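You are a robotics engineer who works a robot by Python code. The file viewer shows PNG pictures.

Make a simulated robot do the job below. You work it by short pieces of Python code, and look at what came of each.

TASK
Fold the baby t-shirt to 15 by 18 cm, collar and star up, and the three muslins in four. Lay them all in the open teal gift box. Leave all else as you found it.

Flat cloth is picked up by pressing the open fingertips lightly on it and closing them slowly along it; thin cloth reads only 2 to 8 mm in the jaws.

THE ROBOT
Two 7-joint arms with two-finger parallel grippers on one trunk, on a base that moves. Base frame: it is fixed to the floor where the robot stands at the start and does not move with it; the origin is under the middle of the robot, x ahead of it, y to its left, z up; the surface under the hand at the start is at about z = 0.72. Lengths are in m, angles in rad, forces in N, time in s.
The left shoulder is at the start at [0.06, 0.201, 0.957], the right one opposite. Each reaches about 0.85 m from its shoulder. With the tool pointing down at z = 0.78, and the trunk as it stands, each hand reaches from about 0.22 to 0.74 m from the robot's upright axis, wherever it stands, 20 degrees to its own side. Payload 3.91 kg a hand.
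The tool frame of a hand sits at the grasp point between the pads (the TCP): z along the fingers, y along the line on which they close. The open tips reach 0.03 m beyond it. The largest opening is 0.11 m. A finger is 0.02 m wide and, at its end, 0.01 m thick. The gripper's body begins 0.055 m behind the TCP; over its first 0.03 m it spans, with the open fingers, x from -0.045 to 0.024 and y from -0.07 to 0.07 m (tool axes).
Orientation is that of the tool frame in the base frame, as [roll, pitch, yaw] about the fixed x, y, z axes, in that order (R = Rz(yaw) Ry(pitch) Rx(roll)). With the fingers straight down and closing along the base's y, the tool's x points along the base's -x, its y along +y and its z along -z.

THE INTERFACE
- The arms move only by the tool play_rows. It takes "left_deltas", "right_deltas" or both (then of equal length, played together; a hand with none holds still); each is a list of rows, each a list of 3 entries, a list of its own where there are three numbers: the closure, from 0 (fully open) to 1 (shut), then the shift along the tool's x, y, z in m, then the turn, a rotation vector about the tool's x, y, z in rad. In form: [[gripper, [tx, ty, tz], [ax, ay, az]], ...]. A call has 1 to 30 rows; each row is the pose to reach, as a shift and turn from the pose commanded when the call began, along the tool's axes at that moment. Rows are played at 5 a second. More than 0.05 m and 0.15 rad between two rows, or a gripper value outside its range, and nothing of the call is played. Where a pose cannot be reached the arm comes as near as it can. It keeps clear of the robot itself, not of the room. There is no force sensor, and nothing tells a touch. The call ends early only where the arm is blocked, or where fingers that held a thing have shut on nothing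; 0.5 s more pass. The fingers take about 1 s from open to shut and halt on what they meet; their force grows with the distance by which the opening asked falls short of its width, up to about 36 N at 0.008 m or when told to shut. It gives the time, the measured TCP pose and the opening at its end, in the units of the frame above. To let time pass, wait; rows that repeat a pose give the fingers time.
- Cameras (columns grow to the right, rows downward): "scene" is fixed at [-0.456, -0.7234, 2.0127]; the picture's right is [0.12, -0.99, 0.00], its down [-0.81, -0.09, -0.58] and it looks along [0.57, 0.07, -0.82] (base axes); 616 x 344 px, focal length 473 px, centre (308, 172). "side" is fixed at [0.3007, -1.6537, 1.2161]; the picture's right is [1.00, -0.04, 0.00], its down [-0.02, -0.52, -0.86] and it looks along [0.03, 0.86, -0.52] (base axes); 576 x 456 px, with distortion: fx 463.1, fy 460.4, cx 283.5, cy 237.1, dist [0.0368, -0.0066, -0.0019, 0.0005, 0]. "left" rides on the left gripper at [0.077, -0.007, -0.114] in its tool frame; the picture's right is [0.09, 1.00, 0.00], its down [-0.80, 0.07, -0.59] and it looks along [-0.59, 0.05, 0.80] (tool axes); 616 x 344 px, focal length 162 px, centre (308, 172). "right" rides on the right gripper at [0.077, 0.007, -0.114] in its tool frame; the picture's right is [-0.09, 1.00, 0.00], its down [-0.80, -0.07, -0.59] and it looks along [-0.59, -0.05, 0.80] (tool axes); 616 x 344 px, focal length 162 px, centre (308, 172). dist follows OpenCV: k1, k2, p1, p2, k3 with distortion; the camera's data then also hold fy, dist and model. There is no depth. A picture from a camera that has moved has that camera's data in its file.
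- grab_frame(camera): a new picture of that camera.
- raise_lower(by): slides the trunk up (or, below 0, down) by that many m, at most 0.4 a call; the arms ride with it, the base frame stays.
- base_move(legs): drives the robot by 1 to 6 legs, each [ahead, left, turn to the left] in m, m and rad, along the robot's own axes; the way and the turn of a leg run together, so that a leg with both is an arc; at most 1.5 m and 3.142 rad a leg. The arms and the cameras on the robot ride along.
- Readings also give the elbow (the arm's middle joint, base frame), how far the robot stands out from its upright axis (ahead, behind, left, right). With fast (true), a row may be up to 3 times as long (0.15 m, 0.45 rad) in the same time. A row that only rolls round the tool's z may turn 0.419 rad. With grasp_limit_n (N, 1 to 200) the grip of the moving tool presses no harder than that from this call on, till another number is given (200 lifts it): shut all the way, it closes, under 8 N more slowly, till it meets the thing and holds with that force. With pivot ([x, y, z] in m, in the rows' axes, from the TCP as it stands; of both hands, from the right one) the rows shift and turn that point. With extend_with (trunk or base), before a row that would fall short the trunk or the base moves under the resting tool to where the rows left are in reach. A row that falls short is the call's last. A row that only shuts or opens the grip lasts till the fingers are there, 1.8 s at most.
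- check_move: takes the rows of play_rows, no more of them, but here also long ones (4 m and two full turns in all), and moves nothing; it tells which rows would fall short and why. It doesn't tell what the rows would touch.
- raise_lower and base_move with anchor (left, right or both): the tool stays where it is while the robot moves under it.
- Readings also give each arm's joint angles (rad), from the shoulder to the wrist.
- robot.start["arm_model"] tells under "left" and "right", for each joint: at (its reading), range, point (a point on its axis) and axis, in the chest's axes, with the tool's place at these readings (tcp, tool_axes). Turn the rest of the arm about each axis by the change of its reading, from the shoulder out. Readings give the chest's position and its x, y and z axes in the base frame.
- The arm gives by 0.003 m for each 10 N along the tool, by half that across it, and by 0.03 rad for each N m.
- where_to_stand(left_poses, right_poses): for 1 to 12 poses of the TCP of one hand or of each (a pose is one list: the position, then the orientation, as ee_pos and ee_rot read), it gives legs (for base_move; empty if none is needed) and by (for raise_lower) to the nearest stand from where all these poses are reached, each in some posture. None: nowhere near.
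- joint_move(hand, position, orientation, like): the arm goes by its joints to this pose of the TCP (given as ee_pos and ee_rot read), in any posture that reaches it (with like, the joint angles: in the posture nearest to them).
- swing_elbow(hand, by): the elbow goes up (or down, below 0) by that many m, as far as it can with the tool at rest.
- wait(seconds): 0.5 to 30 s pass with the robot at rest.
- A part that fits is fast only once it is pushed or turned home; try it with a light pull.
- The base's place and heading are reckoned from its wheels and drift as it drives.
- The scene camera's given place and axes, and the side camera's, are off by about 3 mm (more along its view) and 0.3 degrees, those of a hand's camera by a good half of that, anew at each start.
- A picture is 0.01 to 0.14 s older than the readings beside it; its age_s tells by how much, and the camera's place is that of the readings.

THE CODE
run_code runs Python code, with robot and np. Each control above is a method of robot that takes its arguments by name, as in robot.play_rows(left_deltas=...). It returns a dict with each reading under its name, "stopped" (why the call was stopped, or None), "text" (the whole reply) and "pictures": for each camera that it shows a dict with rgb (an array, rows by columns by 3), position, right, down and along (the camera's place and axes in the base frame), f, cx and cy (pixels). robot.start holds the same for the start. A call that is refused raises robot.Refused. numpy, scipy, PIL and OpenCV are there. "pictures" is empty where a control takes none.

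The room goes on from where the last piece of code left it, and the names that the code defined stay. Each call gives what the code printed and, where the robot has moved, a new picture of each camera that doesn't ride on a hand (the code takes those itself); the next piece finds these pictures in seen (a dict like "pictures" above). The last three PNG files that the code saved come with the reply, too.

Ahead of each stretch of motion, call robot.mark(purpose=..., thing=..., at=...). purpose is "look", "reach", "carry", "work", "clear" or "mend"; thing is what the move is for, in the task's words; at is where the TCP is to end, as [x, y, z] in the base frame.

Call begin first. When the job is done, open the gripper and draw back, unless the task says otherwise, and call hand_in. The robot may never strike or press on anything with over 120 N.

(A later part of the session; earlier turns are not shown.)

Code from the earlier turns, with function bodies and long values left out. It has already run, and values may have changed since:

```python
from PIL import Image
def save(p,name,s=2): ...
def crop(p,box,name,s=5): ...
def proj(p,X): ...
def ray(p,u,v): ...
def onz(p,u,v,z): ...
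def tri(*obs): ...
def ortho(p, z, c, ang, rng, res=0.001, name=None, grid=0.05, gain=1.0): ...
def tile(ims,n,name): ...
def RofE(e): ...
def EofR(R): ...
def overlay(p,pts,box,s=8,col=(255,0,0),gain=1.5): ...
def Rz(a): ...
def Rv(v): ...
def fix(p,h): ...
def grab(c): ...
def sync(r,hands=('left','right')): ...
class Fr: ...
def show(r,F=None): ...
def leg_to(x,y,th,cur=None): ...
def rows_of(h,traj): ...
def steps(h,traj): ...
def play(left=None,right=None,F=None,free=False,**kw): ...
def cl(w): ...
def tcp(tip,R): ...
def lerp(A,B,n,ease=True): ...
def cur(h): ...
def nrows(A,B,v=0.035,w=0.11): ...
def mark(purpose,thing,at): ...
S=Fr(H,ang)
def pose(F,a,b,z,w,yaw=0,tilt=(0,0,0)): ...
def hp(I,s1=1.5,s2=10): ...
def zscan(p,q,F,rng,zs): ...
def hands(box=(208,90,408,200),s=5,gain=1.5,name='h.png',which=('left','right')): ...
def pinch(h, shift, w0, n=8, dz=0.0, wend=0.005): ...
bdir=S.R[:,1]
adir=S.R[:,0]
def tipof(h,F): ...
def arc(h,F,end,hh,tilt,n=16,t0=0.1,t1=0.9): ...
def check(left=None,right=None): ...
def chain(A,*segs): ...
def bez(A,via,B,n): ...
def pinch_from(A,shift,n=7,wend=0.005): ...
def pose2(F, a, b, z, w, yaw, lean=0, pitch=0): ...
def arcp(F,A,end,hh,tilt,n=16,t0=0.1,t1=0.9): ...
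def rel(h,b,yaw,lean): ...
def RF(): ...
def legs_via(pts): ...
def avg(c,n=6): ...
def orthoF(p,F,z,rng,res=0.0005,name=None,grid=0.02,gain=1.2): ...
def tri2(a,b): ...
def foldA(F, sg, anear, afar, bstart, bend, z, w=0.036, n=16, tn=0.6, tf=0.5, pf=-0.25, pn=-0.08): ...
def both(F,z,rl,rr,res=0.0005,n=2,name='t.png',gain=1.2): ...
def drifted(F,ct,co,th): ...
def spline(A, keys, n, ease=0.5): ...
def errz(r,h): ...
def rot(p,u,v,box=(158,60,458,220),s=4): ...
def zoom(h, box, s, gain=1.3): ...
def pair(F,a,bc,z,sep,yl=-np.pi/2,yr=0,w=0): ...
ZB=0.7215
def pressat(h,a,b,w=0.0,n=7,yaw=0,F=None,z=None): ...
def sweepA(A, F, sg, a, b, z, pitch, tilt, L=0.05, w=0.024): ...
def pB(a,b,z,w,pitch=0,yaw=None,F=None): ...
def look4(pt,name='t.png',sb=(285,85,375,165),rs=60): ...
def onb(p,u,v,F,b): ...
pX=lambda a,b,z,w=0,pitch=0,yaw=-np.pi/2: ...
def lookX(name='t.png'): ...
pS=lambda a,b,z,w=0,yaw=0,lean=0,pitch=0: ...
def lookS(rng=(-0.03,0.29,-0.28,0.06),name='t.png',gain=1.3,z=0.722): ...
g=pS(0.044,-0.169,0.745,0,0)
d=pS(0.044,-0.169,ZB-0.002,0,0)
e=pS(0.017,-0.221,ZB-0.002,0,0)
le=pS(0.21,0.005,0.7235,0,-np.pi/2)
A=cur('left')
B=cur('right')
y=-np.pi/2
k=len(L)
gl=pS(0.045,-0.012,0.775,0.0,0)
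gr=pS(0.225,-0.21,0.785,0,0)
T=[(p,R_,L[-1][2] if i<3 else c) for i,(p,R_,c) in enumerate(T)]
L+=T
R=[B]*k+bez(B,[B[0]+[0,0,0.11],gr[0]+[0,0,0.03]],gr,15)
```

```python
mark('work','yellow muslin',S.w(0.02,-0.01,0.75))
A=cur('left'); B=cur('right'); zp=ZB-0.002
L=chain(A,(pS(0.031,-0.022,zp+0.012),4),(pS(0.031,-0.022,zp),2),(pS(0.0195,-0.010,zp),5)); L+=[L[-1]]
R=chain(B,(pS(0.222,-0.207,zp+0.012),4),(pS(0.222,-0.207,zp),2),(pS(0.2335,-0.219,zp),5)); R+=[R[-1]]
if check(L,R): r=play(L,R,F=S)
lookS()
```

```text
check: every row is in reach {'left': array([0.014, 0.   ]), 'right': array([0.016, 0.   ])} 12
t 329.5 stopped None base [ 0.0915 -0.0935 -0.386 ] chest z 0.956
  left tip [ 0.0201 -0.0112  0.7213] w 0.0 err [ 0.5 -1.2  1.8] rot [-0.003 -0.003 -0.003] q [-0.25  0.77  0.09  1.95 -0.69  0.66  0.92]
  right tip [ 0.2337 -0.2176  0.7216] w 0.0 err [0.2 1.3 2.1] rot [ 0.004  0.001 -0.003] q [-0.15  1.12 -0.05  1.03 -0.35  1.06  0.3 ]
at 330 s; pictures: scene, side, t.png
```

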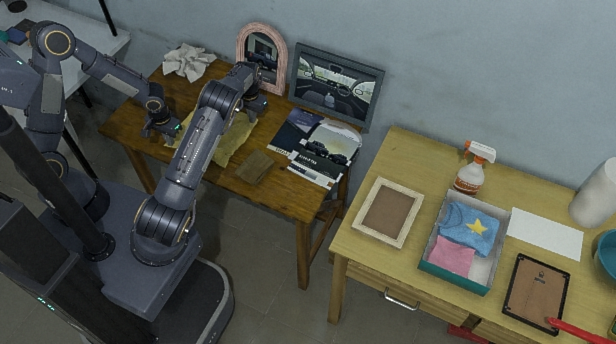

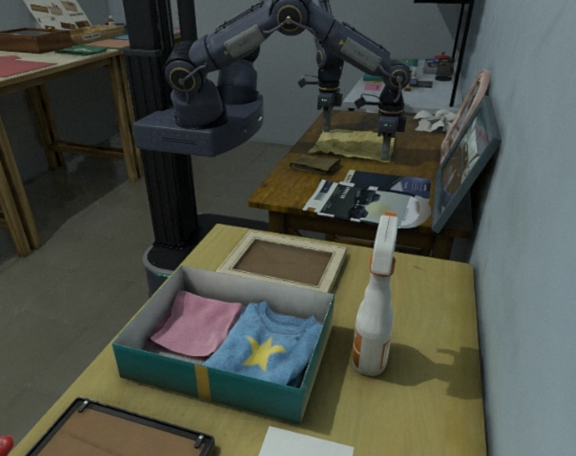

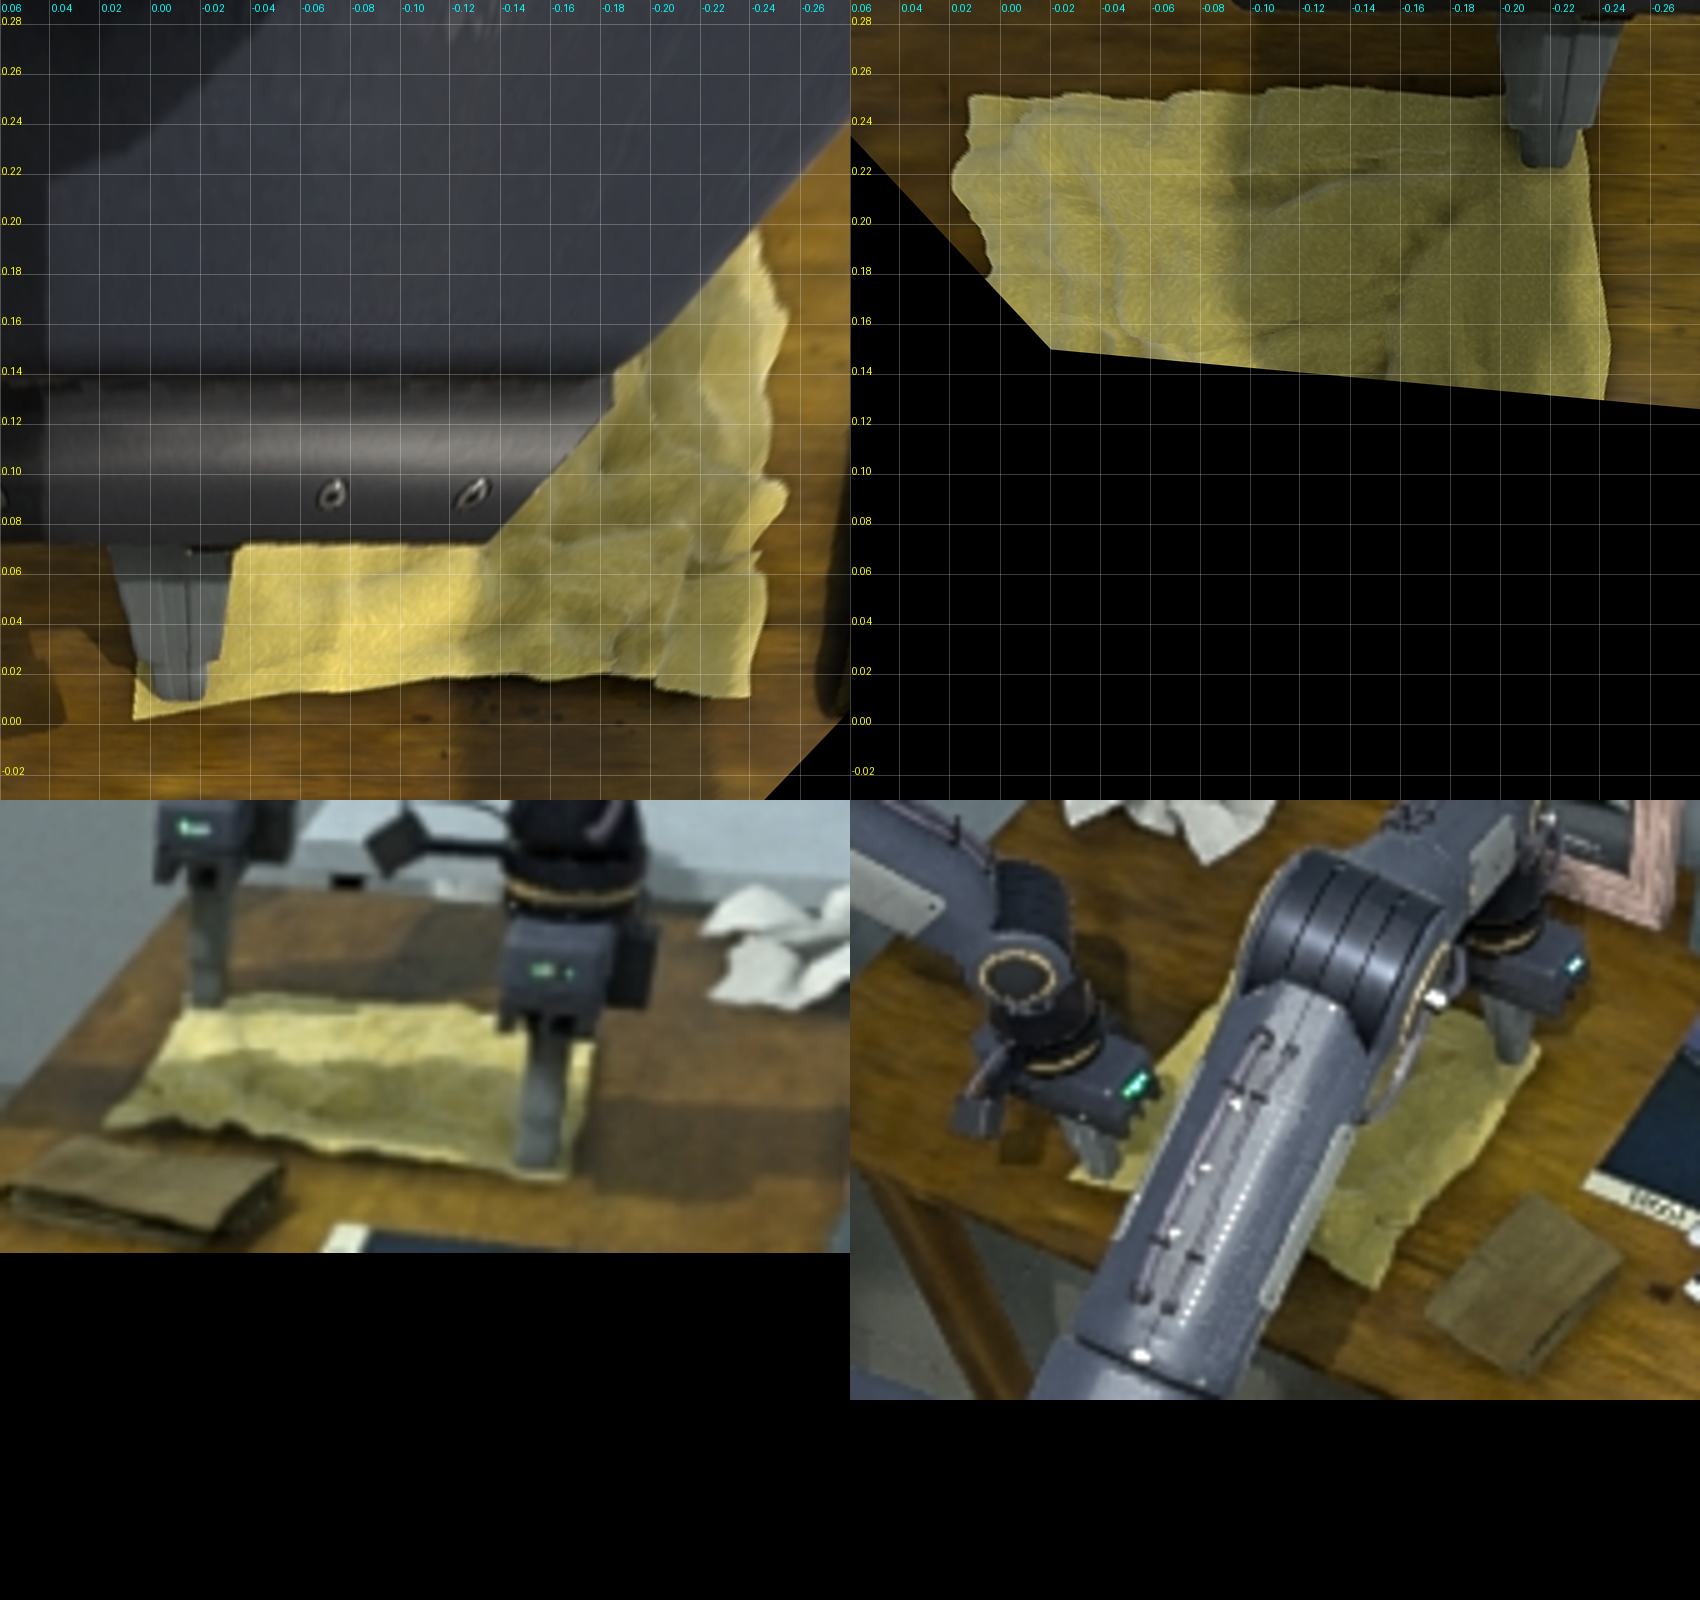

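```python
mark('reach','yellow muslin',S.w(0.232,-0.012,0.78))
A=cur('left'); B=cur('right')
gl=pS(0.234,-0.012,0.752,0.034); gr=pS(0.022,-0.018,0.758,0.034)
L=bez(A,[A[0]+[0,0,0.09],gl[0]+[0,0,0.05]],gl,12)
R=bez(B,[B[0]+[0,0,0.08],S.w(0.03,-0.22,0.84),S.w(0.02,-0.08,0.82)],gr,16)
if check(L,R): r=play(L,R,F=S)
both(S,0.722,(0.11,0.28,-0.27,0.05),(-0.03,0.14,-0.27,0.05),0.00025,1,'t.png',1.3)
Image.fromarray(np.clip(avg('side',4)['rgb']*1.6,0,255).astype(np.uint8)).crop((290,105,420,175)).resize((1170,630),Image.BICUBIC).save('c.png')
```

```text
check: every row is in reach {'left': array([0.034, 0.   ]), 'right': array([0.032, 0.   ])} 16
t 333.7 stopped None base [ 0.0915 -0.0935 -0.386 ] chest z 0.956
  left tip [ 0.234  -0.0122  0.7525] w 0.034 err [-0.1 -0.3  0.5] rot [ 0.003 -0.003  0.002] q [-0.14  1.13  0.18  0.98 -0.56  1.18  0.49]
  right tip [ 0.0221 -0.0184  0.7584] w 0.033 err [ 0.1 -0.4  0.4] rot [0.002 0.001 0.002] q [-0.67  0.92 -0.02  1.64 -0.35  0.83  0.93]
at 334 s; pictures: scene, side, t.png, c.png
```

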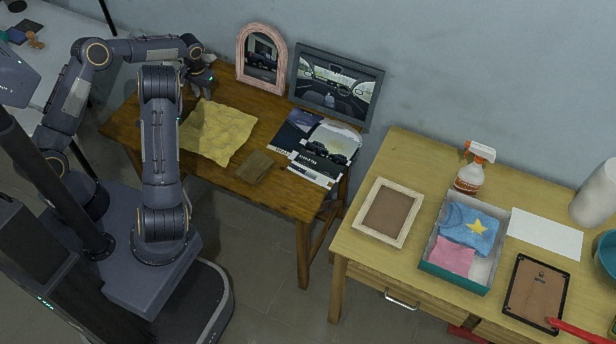

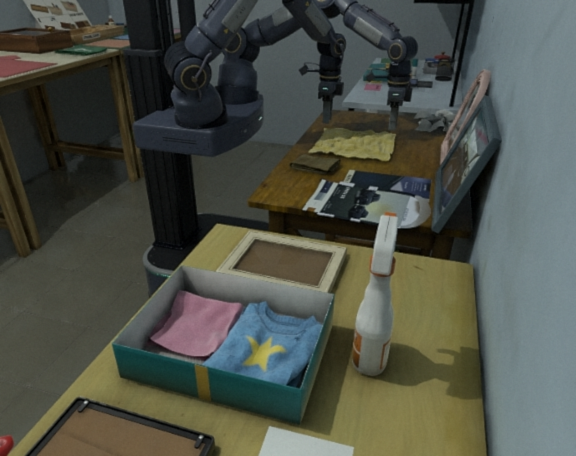

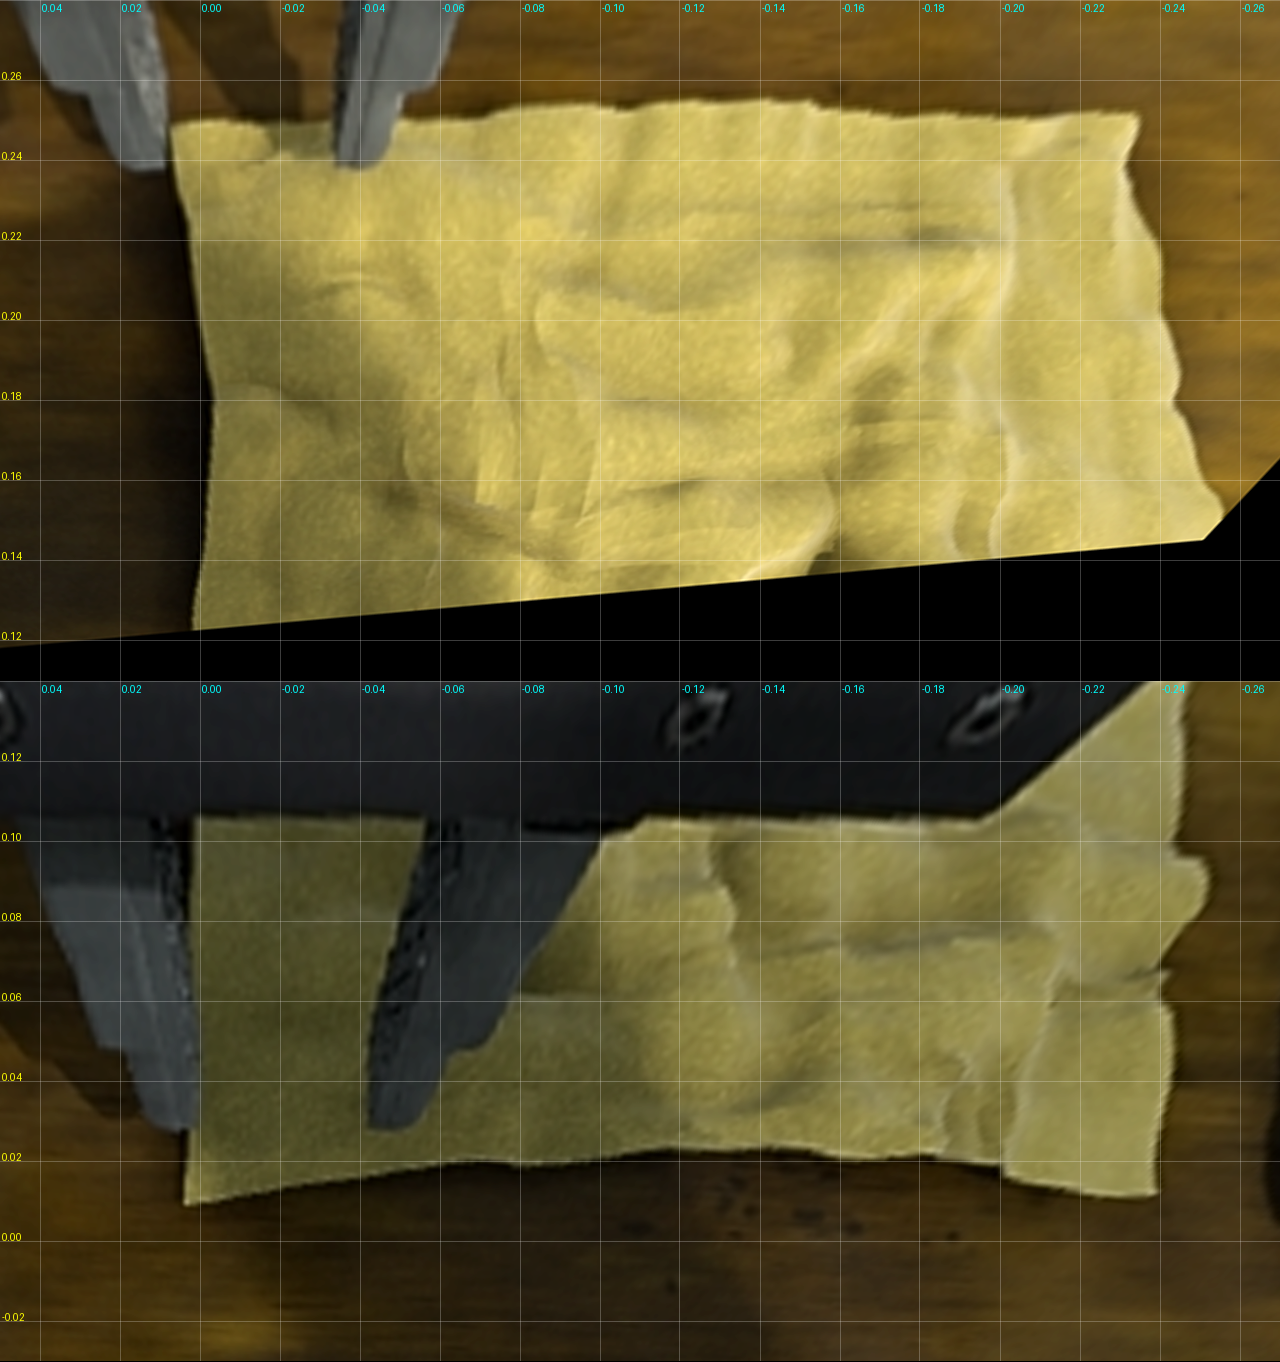

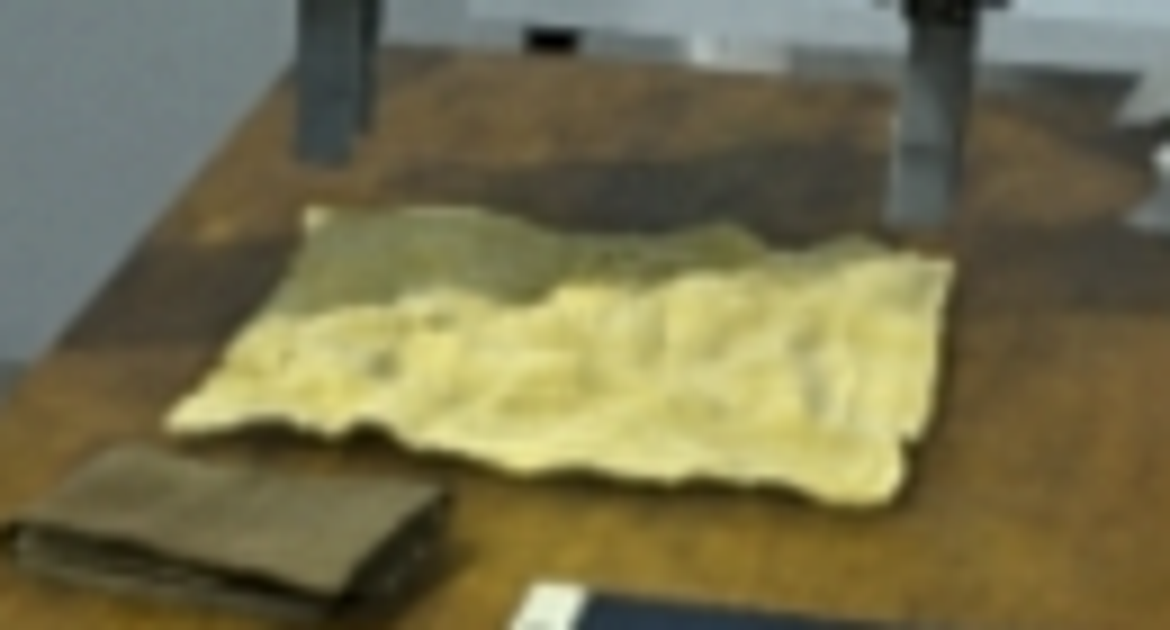

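```python
mark('reach','yellow muslin',S.w(0.235,-0.022,0.75))
zp=ZB-0.0022
gL=pS(0.235,-0.018,zp,0.034); gR=pS(0.027,-0.020,zp,0.034)
L=bez(cur('left'),[gL[0]+[0,0,0.02]],gL,5)+pinch_from(gL,-bdir*0.3,8)
R=bez(cur('right'),[gR[0]+[0,0,0.02]],gR,5)+pinch_from(gR,-bdir*0.3,8)
if check(L,R): r=play(L,R,F=S)
both(S,0.722,(0.11,0.28,-0.27,0.05),(-0.03,0.14,-0.27,0.05),0.0003,1,'t.png',1.3)
al=arcp(S,cur('left'),(0.235,-0.196,0.739),0.075,(0.45,-0.25,0),18); ar=arcp(S,cur('right'),(0.028,-0.201,0.739),0.072,(0.55,-0.05,0),18)
check(al+sweepA(al[-1],S,1,0.235,-0.196,0.7285,-0.25,0.45,L=0.05),ar+sweepA(ar[-1],S,1,0.028,-0.201,0.7275,-0.05,0.55,L=0.045))
```

```text
check: every row is in reach {'left': array([0.008, 0.   ]), 'right': array([0.01, 0.  ])} 14
t 339.6 stopped None base [ 0.0915 -0.0935 -0.386 ] chest z 0.956
  left tip [ 0.2357 -0.0219  0.7213] w 0.002 err [0.6 0.5 2. ] rot [-0.003 -0.004  0.004] q [-0.14  1.19  0.17  0.97 -0.56  1.13  0.5 ]
  right tip [ 0.0267 -0.0246  0.7215] w 0.002 err [-0.3 -0.3  2.2] rot [ 0.003 -0.003  0.004] q [-0.65  1.   -0.04  1.65 -0.37  0.73  0.92]
check: left hand would fall short: row 30 (row 30: joint 4 at its end (1 is at the shoulder); short by 0.015 m and 0.017 rad; no clear posture reaches the last pose from here; it does with the base 0.071 m ahead and -0.071 to the left; with extend_with the robot looks for a place from which the rows are in reach) {'left': array([0.021, 0.079]), 'right': array([0.021, 0.096])} 31
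at 340 s; pictures: scene, side, t.png
```

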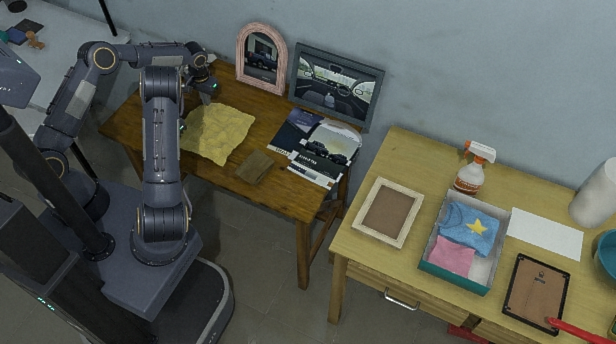

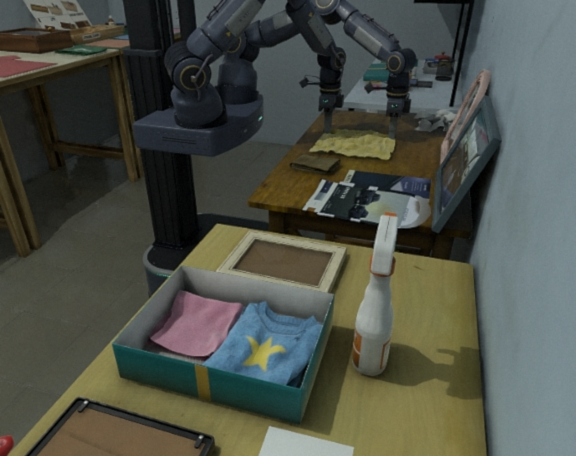

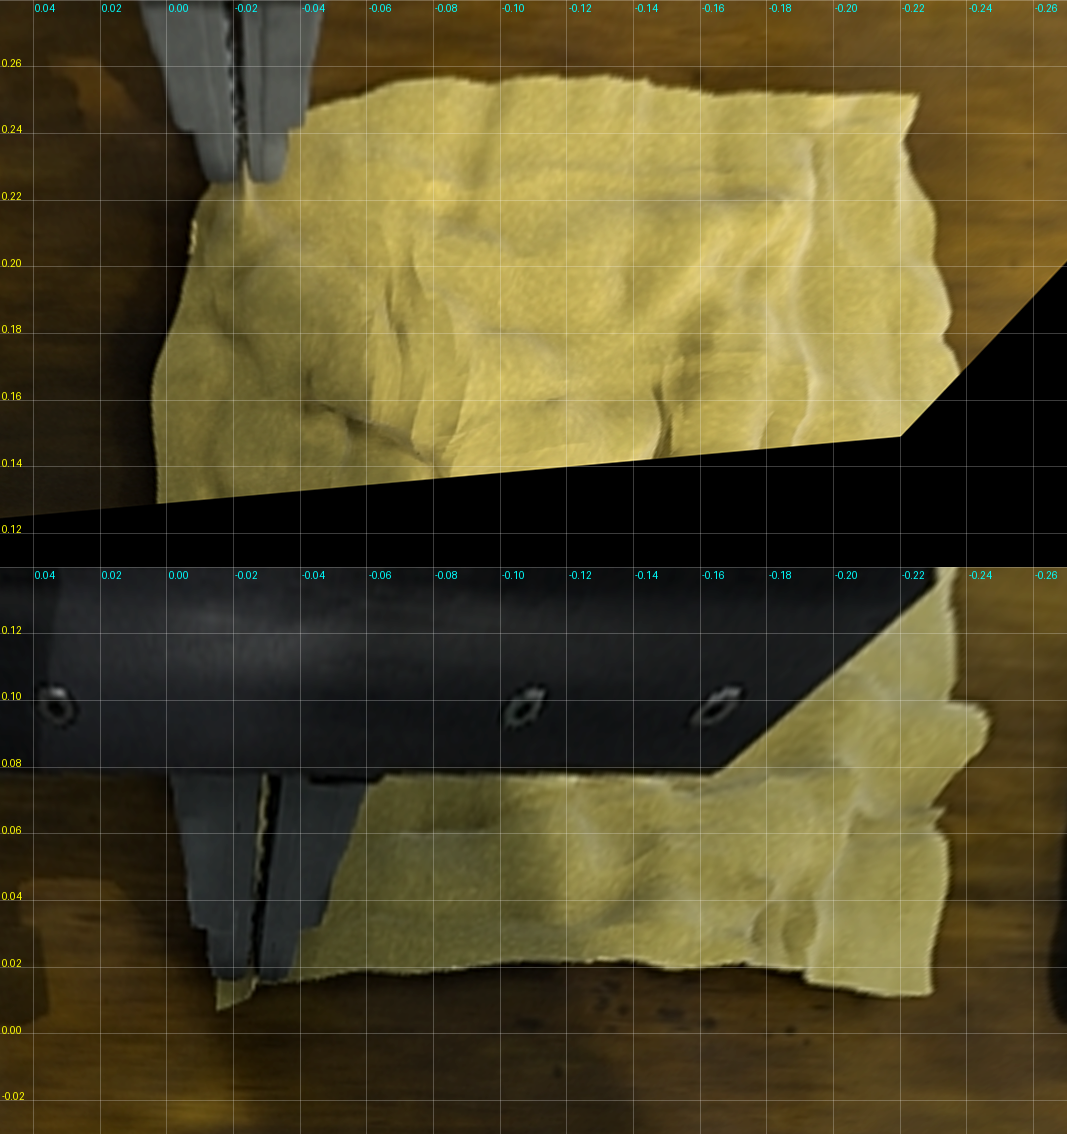

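```python
al=arcp(S,cur('left'),(0.236,-0.188,0.739),0.075,(0.45,-0.25,0),18); ar=arcp(S,cur('right'),(0.028,-0.191,0.739),0.072,(0.55,-0.05,0),18)
if check(al,ar):
    mark('work','yellow muslin',al[-1][0])
    r=play(al,ar,S)
    both(S,0.722,(0.11,0.28,-0.29,-0.05),(-0.03,0.14,-0.29,-0.05),0.0003,2,'t.png',1.3)
    hands((158,60,458,220),3,1.3)
    Image.fromarray(np.clip(avg('side',4)['rgb']*1.6,0,255).astype(np.uint8)).crop((290,105,420,175)).resize((1170,630),Image.BICUBIC).save('c.png')
```

```text
check: every row is in reach {'left': array([0.018, 0.044]), 'right': array([0.018, 0.047])} 18
t 344.3 stopped None base [ 0.0915 -0.0935 -0.386 ] chest z 0.956
  left tip [ 0.2362 -0.1886  0.7392] w 0.002 err [ 0.2 -0.6  0.2] rot [-0.001 -0.002  0.003] q [-0.64  1.68 -0.05  0.26 -0.74  1.53  0.75]
  right tip [ 0.0274 -0.1916  0.739 ] w 0.002 err [-0.6 -0.6  0.1] rot [-0.001 -0.001  0.001] q [ 0.36  0.67  0.35  2.03 -0.03  0.44 -0.08]
at 344 s; pictures: scene, side, t.png, h.png, c.png
```

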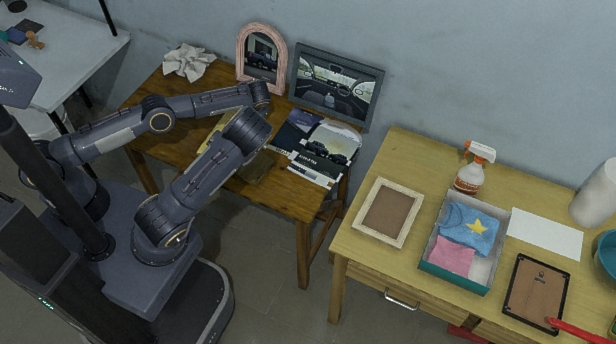

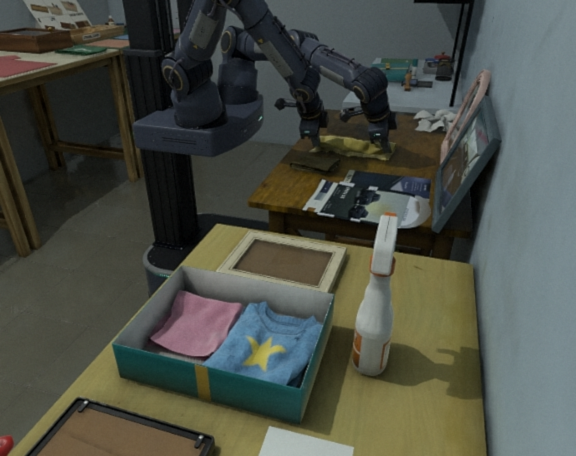

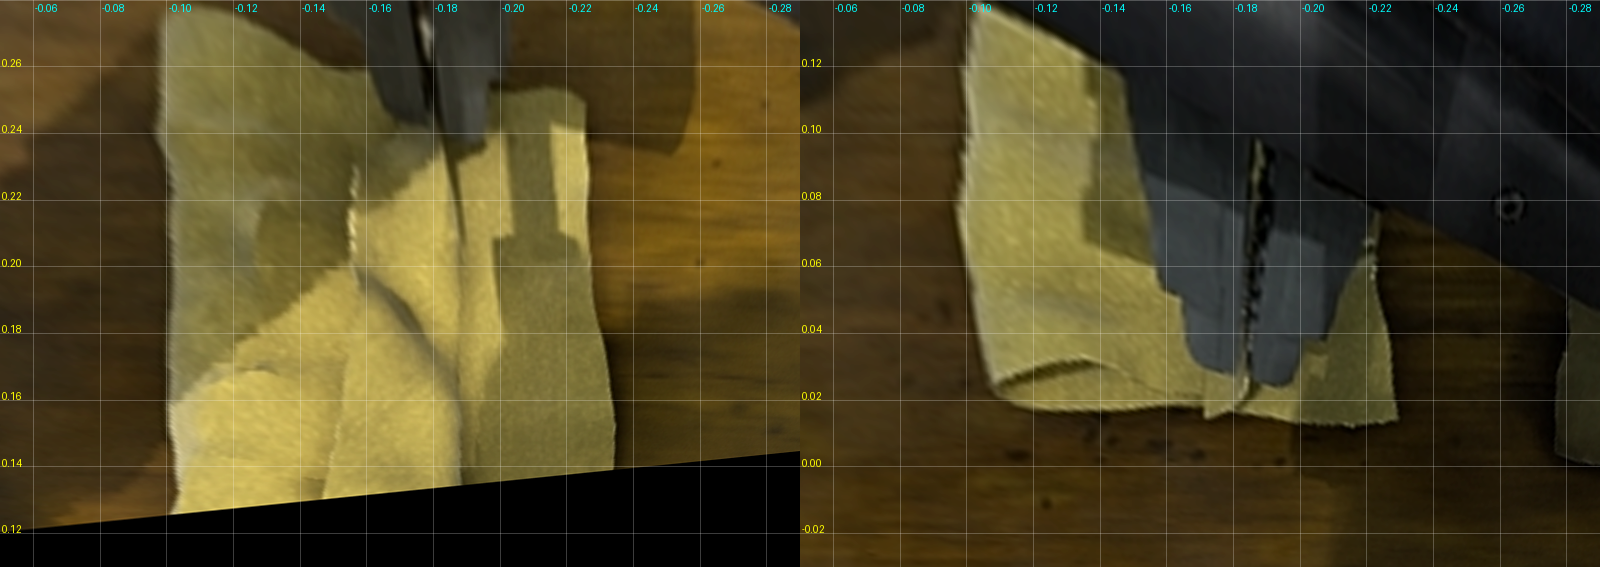

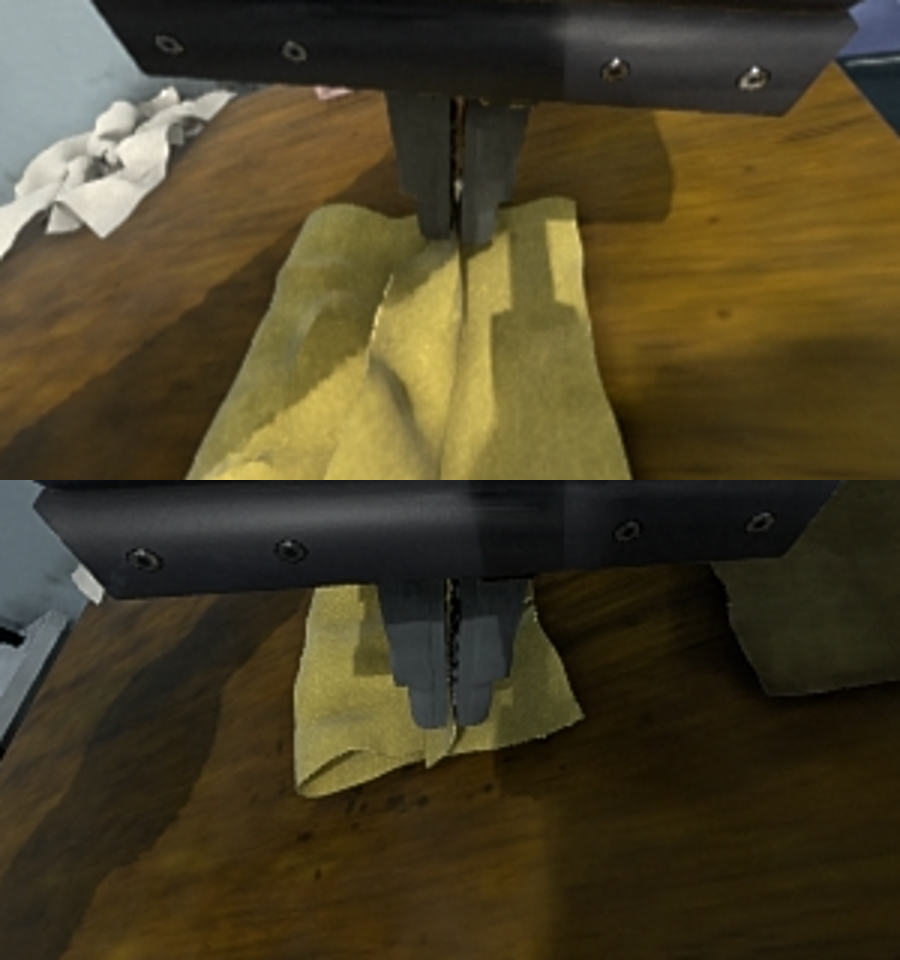

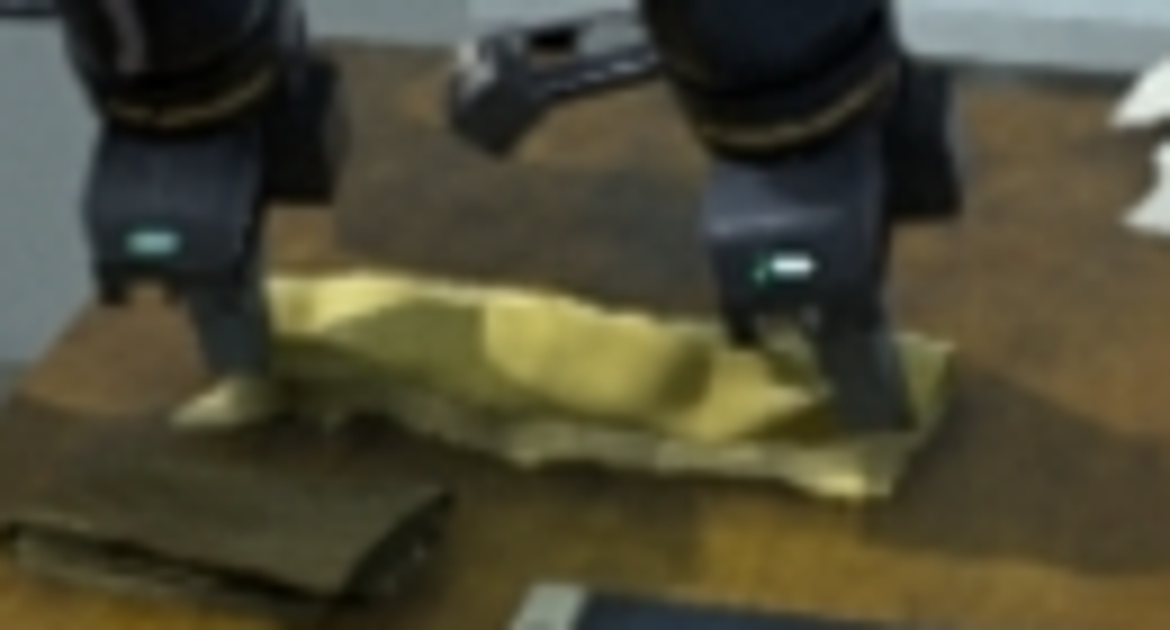

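```python
def sweepP(A,a,b,z,pitch,tilt,L,up,w=0.024,zc=0.722):
    T=chain(A,(pS(a,b+0.001,z+0.006,0.014,0,tilt*0.8,pitch),2,False),(pS(a,b-0.002,z+0.003,w,0,tilt*0.45,pitch),2,False),
        (pS(a,b-0.026,z,w,0,0.05,pitch*0.6),3,False),(pS(a,b-L,z-0.001,w,0,0,pitch*0.4),2,False),(pS(a,b-L,zc-0.0018+0.01*abs(pitch)*0.4,w,0,0,pitch*0.4),2))
    T+=[T[-1]]*2
    return T+bez(T[-1],[T[-1][0]+[0,0,0.04]],up,6)
tl=sweepP(cur('left'),0.236,-0.188,0.7285,-0.25,0.45,0.043,pS(0.20,-0.19,0.79,0.034,0,0,-0.15))
tr=sweepP(cur('right'),0.027,-0.191,0.7275,-0.05,0.55,0.043,pS(0.015,-0.25,0.80,0.034))
if check(tl,tr):
    mark('work','yellow muslin',tl[11][0])
    r=play(tl,tr,S)
    both(S,0.724,(0.08,0.28,-0.29,-0.05),(-0.03,0.17,-0.29,-0.05),0.0003,2,'t.png',1.3)
    Image.fromarray(np.clip(avg('side',4)['rgb']*1.6,0,255).astype(np.uint8)).crop((290,105,420,175)).resize((1170,630),Image.BICUBIC).save('c.png')
```

```text
check: every row is in reach {'left': array([0.02 , 0.079]), 'right': array([0.017, 0.096])} 19
t 349.2 stopped None base [ 0.0915 -0.0935 -0.386 ] chest z 0.956
  left tip [ 0.2001 -0.1904  0.7902] w 0.0345 err [ 0.1 -0.6  0.2] rot [ 0.006 -0.     0.003] q [-0.48  1.2   0.17  0.94 -0.6   1.15  0.82]
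  right tip [ 0.0147 -0.25    0.7998] w 0.033 err [-0.2  0.  -0.2] rot [0.    0.002 0.002] q [-0.37  0.47 -0.22  2.   -0.36  0.78  0.44]
at 349 s; pictures: scene, side, t.png, c.png
```

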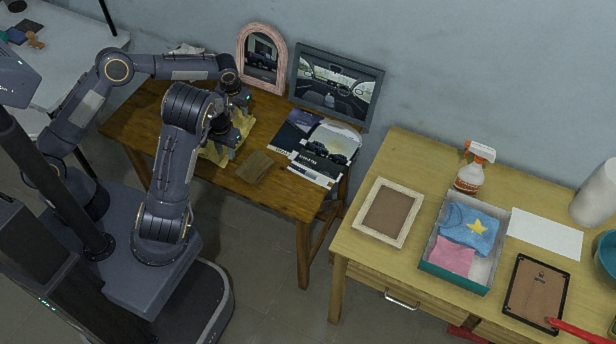

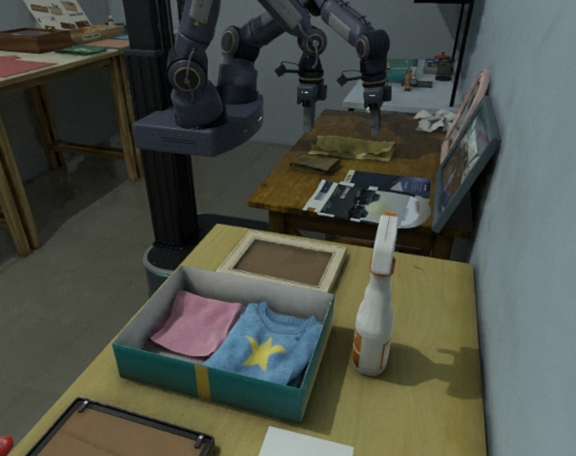

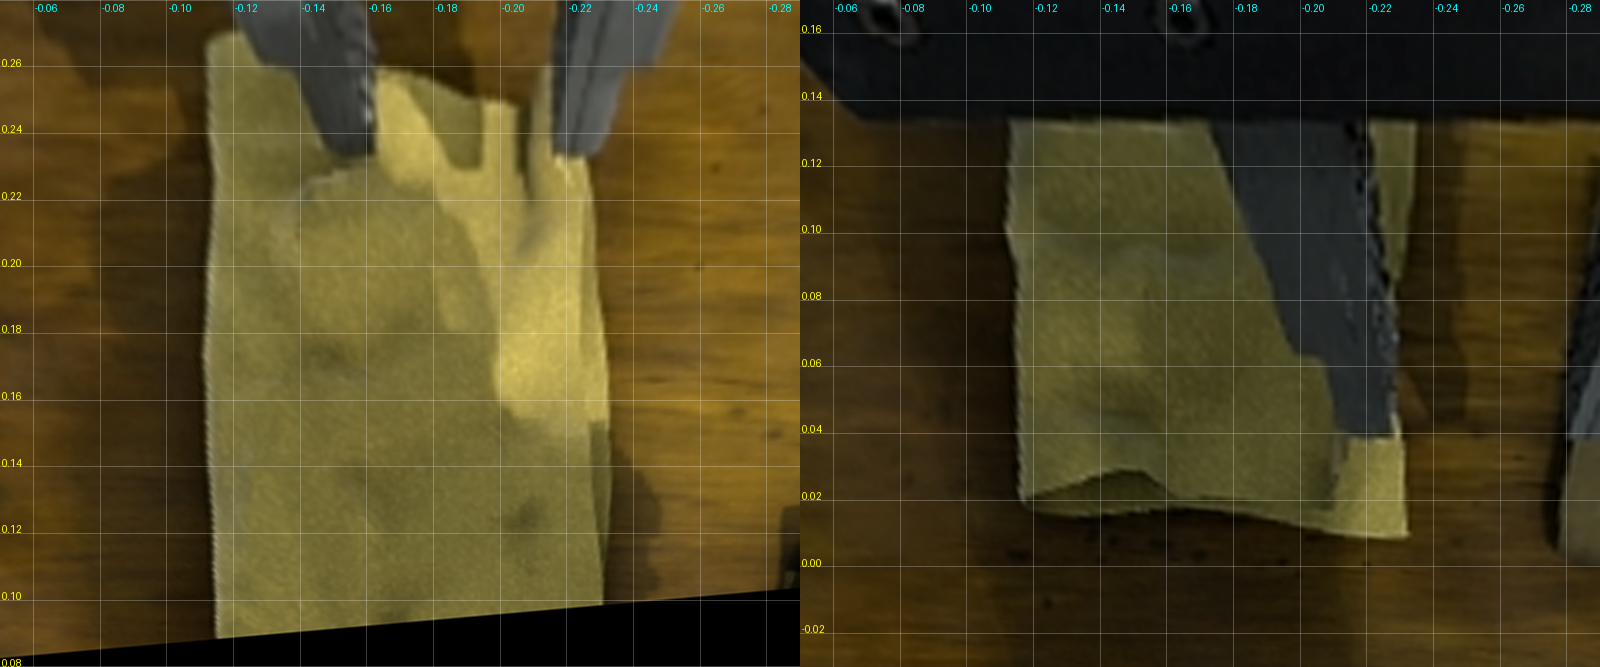

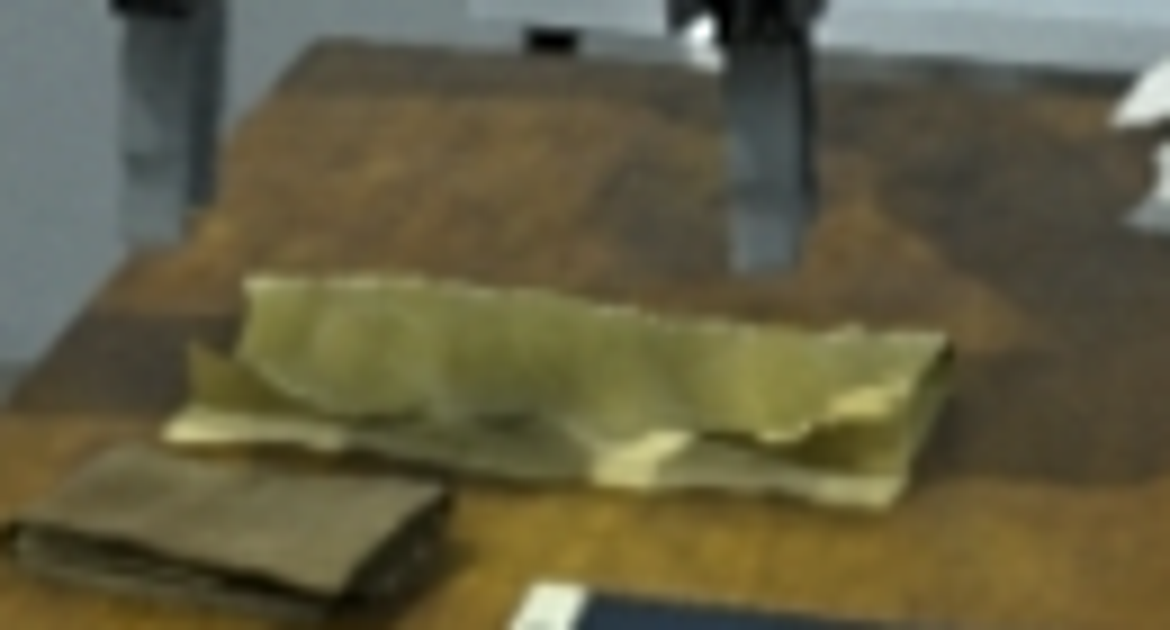

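```python
def tipfix(A,a,b0,b1,pitch=0.0):
    T=chain(A,(pS(a,b0,0.75,0,0,0,pitch),4),(pS(a,b0-0.004,0.7275,0,0,0,pitch),2),(pS(a,b1,0.726,0,0,0,pitch),3),(pS(a,b1,0.7200,0,0,0,pitch),2))
    return T+[T[-1]]*3
tl=tipfix(cur('left'),0.237,-0.178,-0.212,-0.04); tr=tipfix(cur('right'),0.024,-0.180,-0.214)
g=pB(0.240,-0.175,0.762,0.044,0.018,-np.pi/2)
T=bez(tl[-1],[tl[-1][0]+S.R@np.array([-0.012,0.01,0.06])],g,15); tl+=T
tr+=bez(tr[-1],[tr[-1][0]+[0,0,0.09]],pS(-0.02,-0.36,0.87,0.034),10)
if check(tl,tr):
    mark('work','yellow muslin',tl[11][0])
    r=play(tl,tr,S)
    both(S,0.724,(-0.02,0.28,-0.29,-0.07),(-0.02,0.28,-0.29,-0.07),0.0003,2,'t.png',1.3)
    Image.fromarray(np.clip(avg('side',4)['rgb']*1.6,0,255).astype(np.uint8)).crop((290,105,420,175)).resize((1170,630),Image.BICUBIC).save('c.png')
```

```text
check: every row is in reach {'left': array([0.017, 0.135]), 'right': array([0.03, 0.  ])} 29
t 355.4 stopped None base [ 0.0915 -0.0935 -0.386 ] chest z 0.956
  left tip [ 0.2412 -0.1758  0.7623] w 0.044 err [ 1.1 -0.7  0.3] rot [-0.003 -0.003 -0.   ] q [-0.4   1.49  0.31  0.36 -0.62  1.49 -0.99]
  right tip [-0.02   -0.3601  0.8695] w 0.035 err [ 0.1 -0.  -0.5] rot [-0.     0.003  0.002] q [-0.22  0.14 -0.28  2.01 -0.37  1.    0.14]
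at 355 s; pictures: scene, side, t.png, c.png
```

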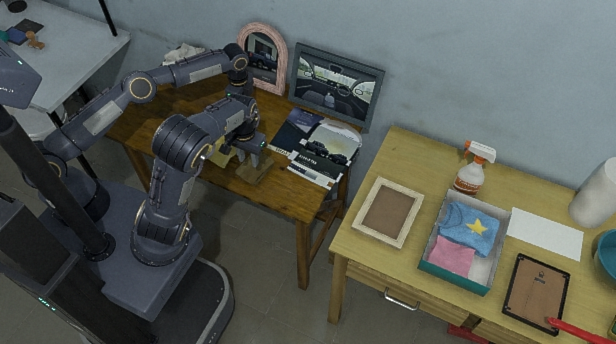

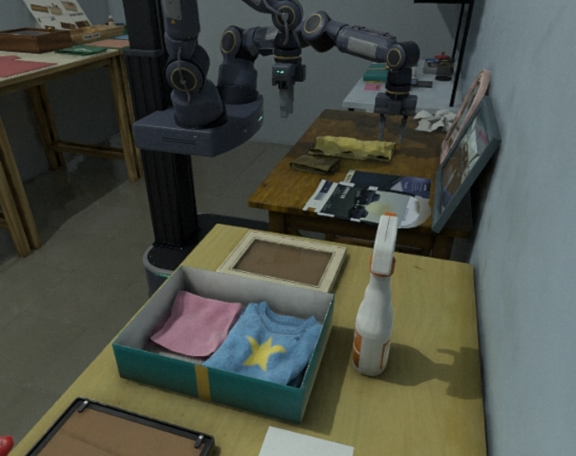

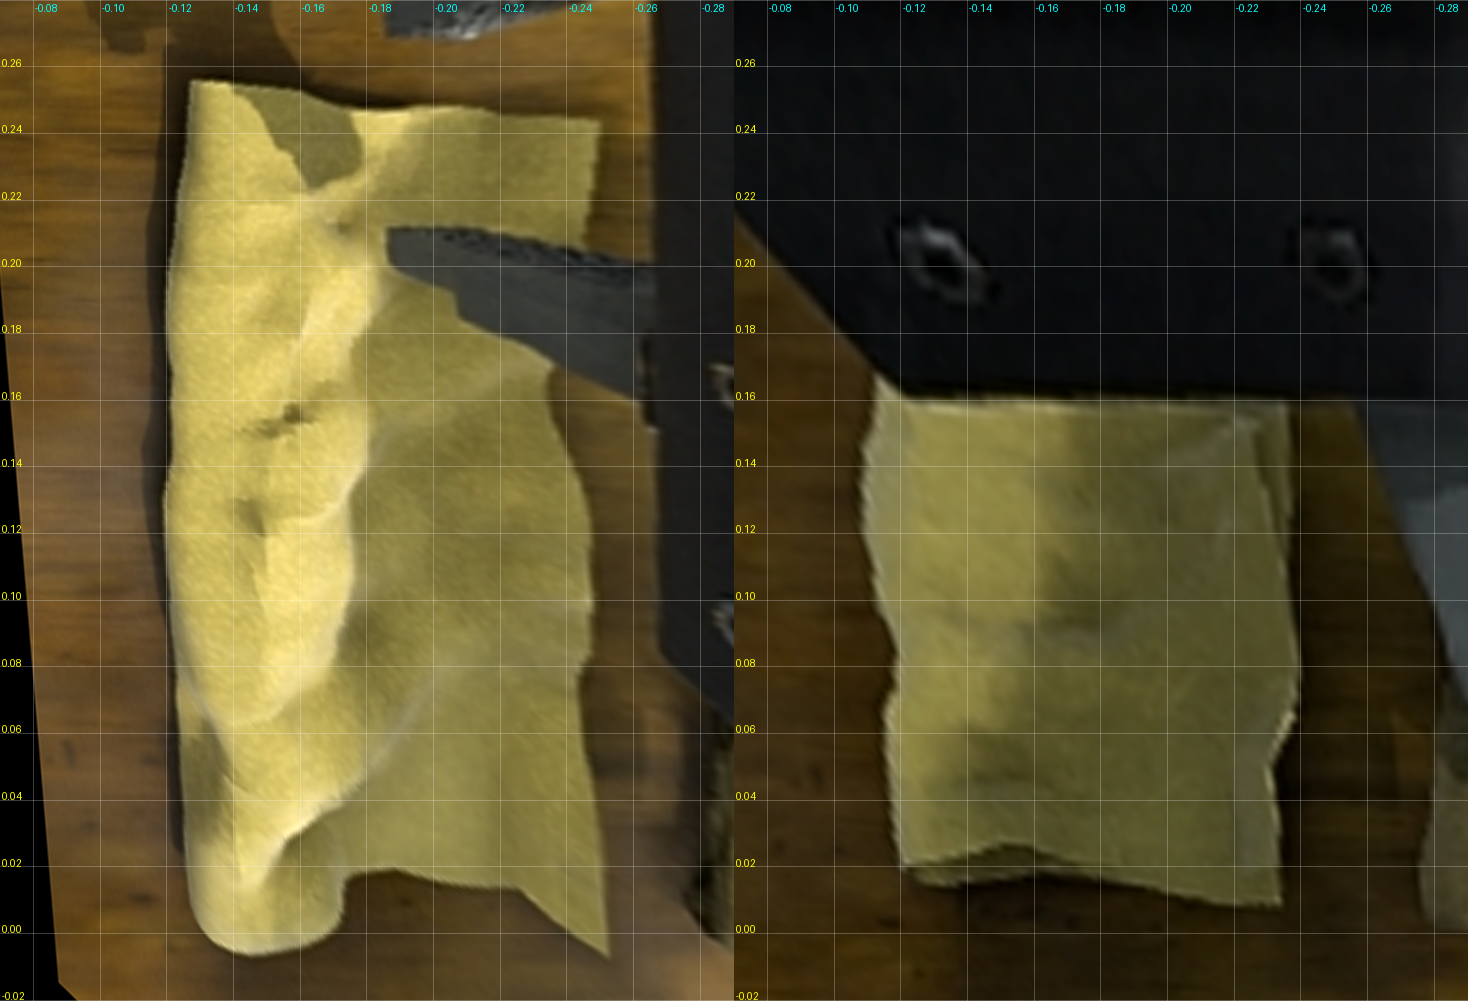

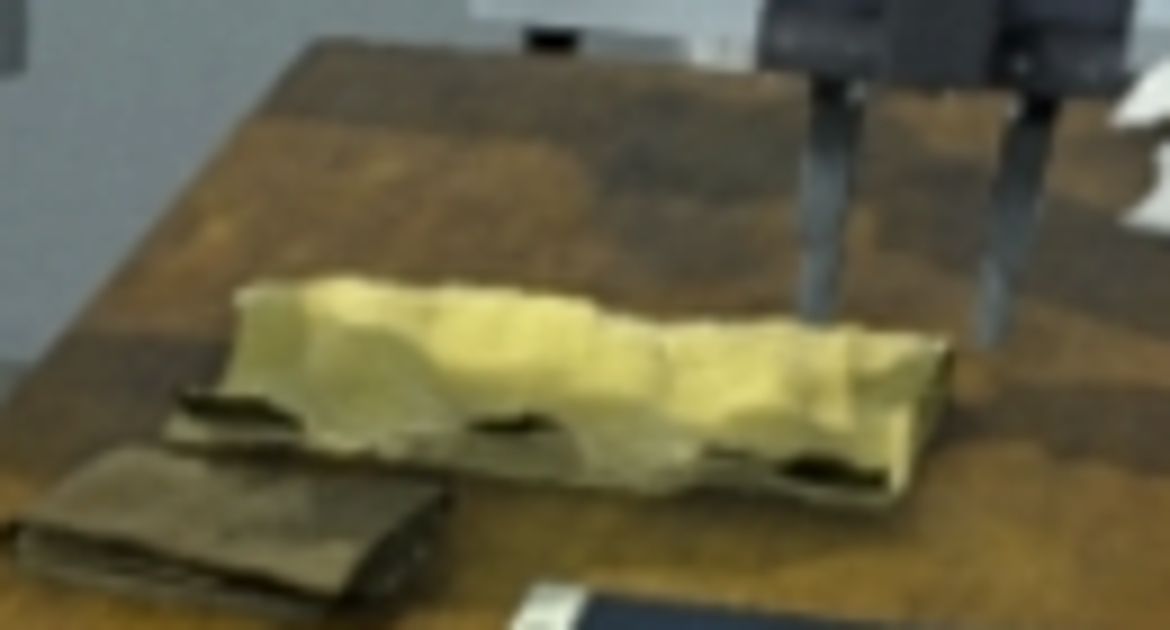

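```python
mark('reach','yellow muslin',S.w(0.213,-0.19,0.75))
g=pB(0.232,-0.190,0.7192,0.044,0.018,-np.pi/2)
tl=bez(cur('left'),[g[0]+[0,0,0.025]],g,5)+[g]+pinch_from(g,-adir*0.95,10)
if check(tl):
    r=play(tl,None,S)
    both(S,0.724,(-0.02,0.28,-0.29,-0.07),(-0.02,0.28,-0.29,-0.07),0.0003,2,'t.png',1.3)
    Image.fromarray(np.clip(avg('side',4)['rgb']*1.6,0,255).astype(np.uint8)).crop((290,105,420,175)).resize((1170,630),Image.BICUBIC).save('c.png')
```

```text
check: every row is in reach {'left': array([0.012, 0.   ])} 17
t 359.4 stopped None base [ 0.0915 -0.0935 -0.386 ] chest z 0.956
  left tip [ 0.215  -0.1913  0.7214] w 0.0032 err [ 1.5 -1.1  2.2] rot [-0.004  0.001  0.004] q [-0.38  1.47  0.35  0.58 -0.67  1.34 -0.87]
  right tip [-0.02   -0.36    0.8695] w 0.035 err [ 0.   0.  -0.5] rot [-0.     0.003  0.002] q [-0.22  0.14 -0.28  2.01 -0.37  1.    0.14]
at 359 s; pictures: scene, side, t.png, c.png
```

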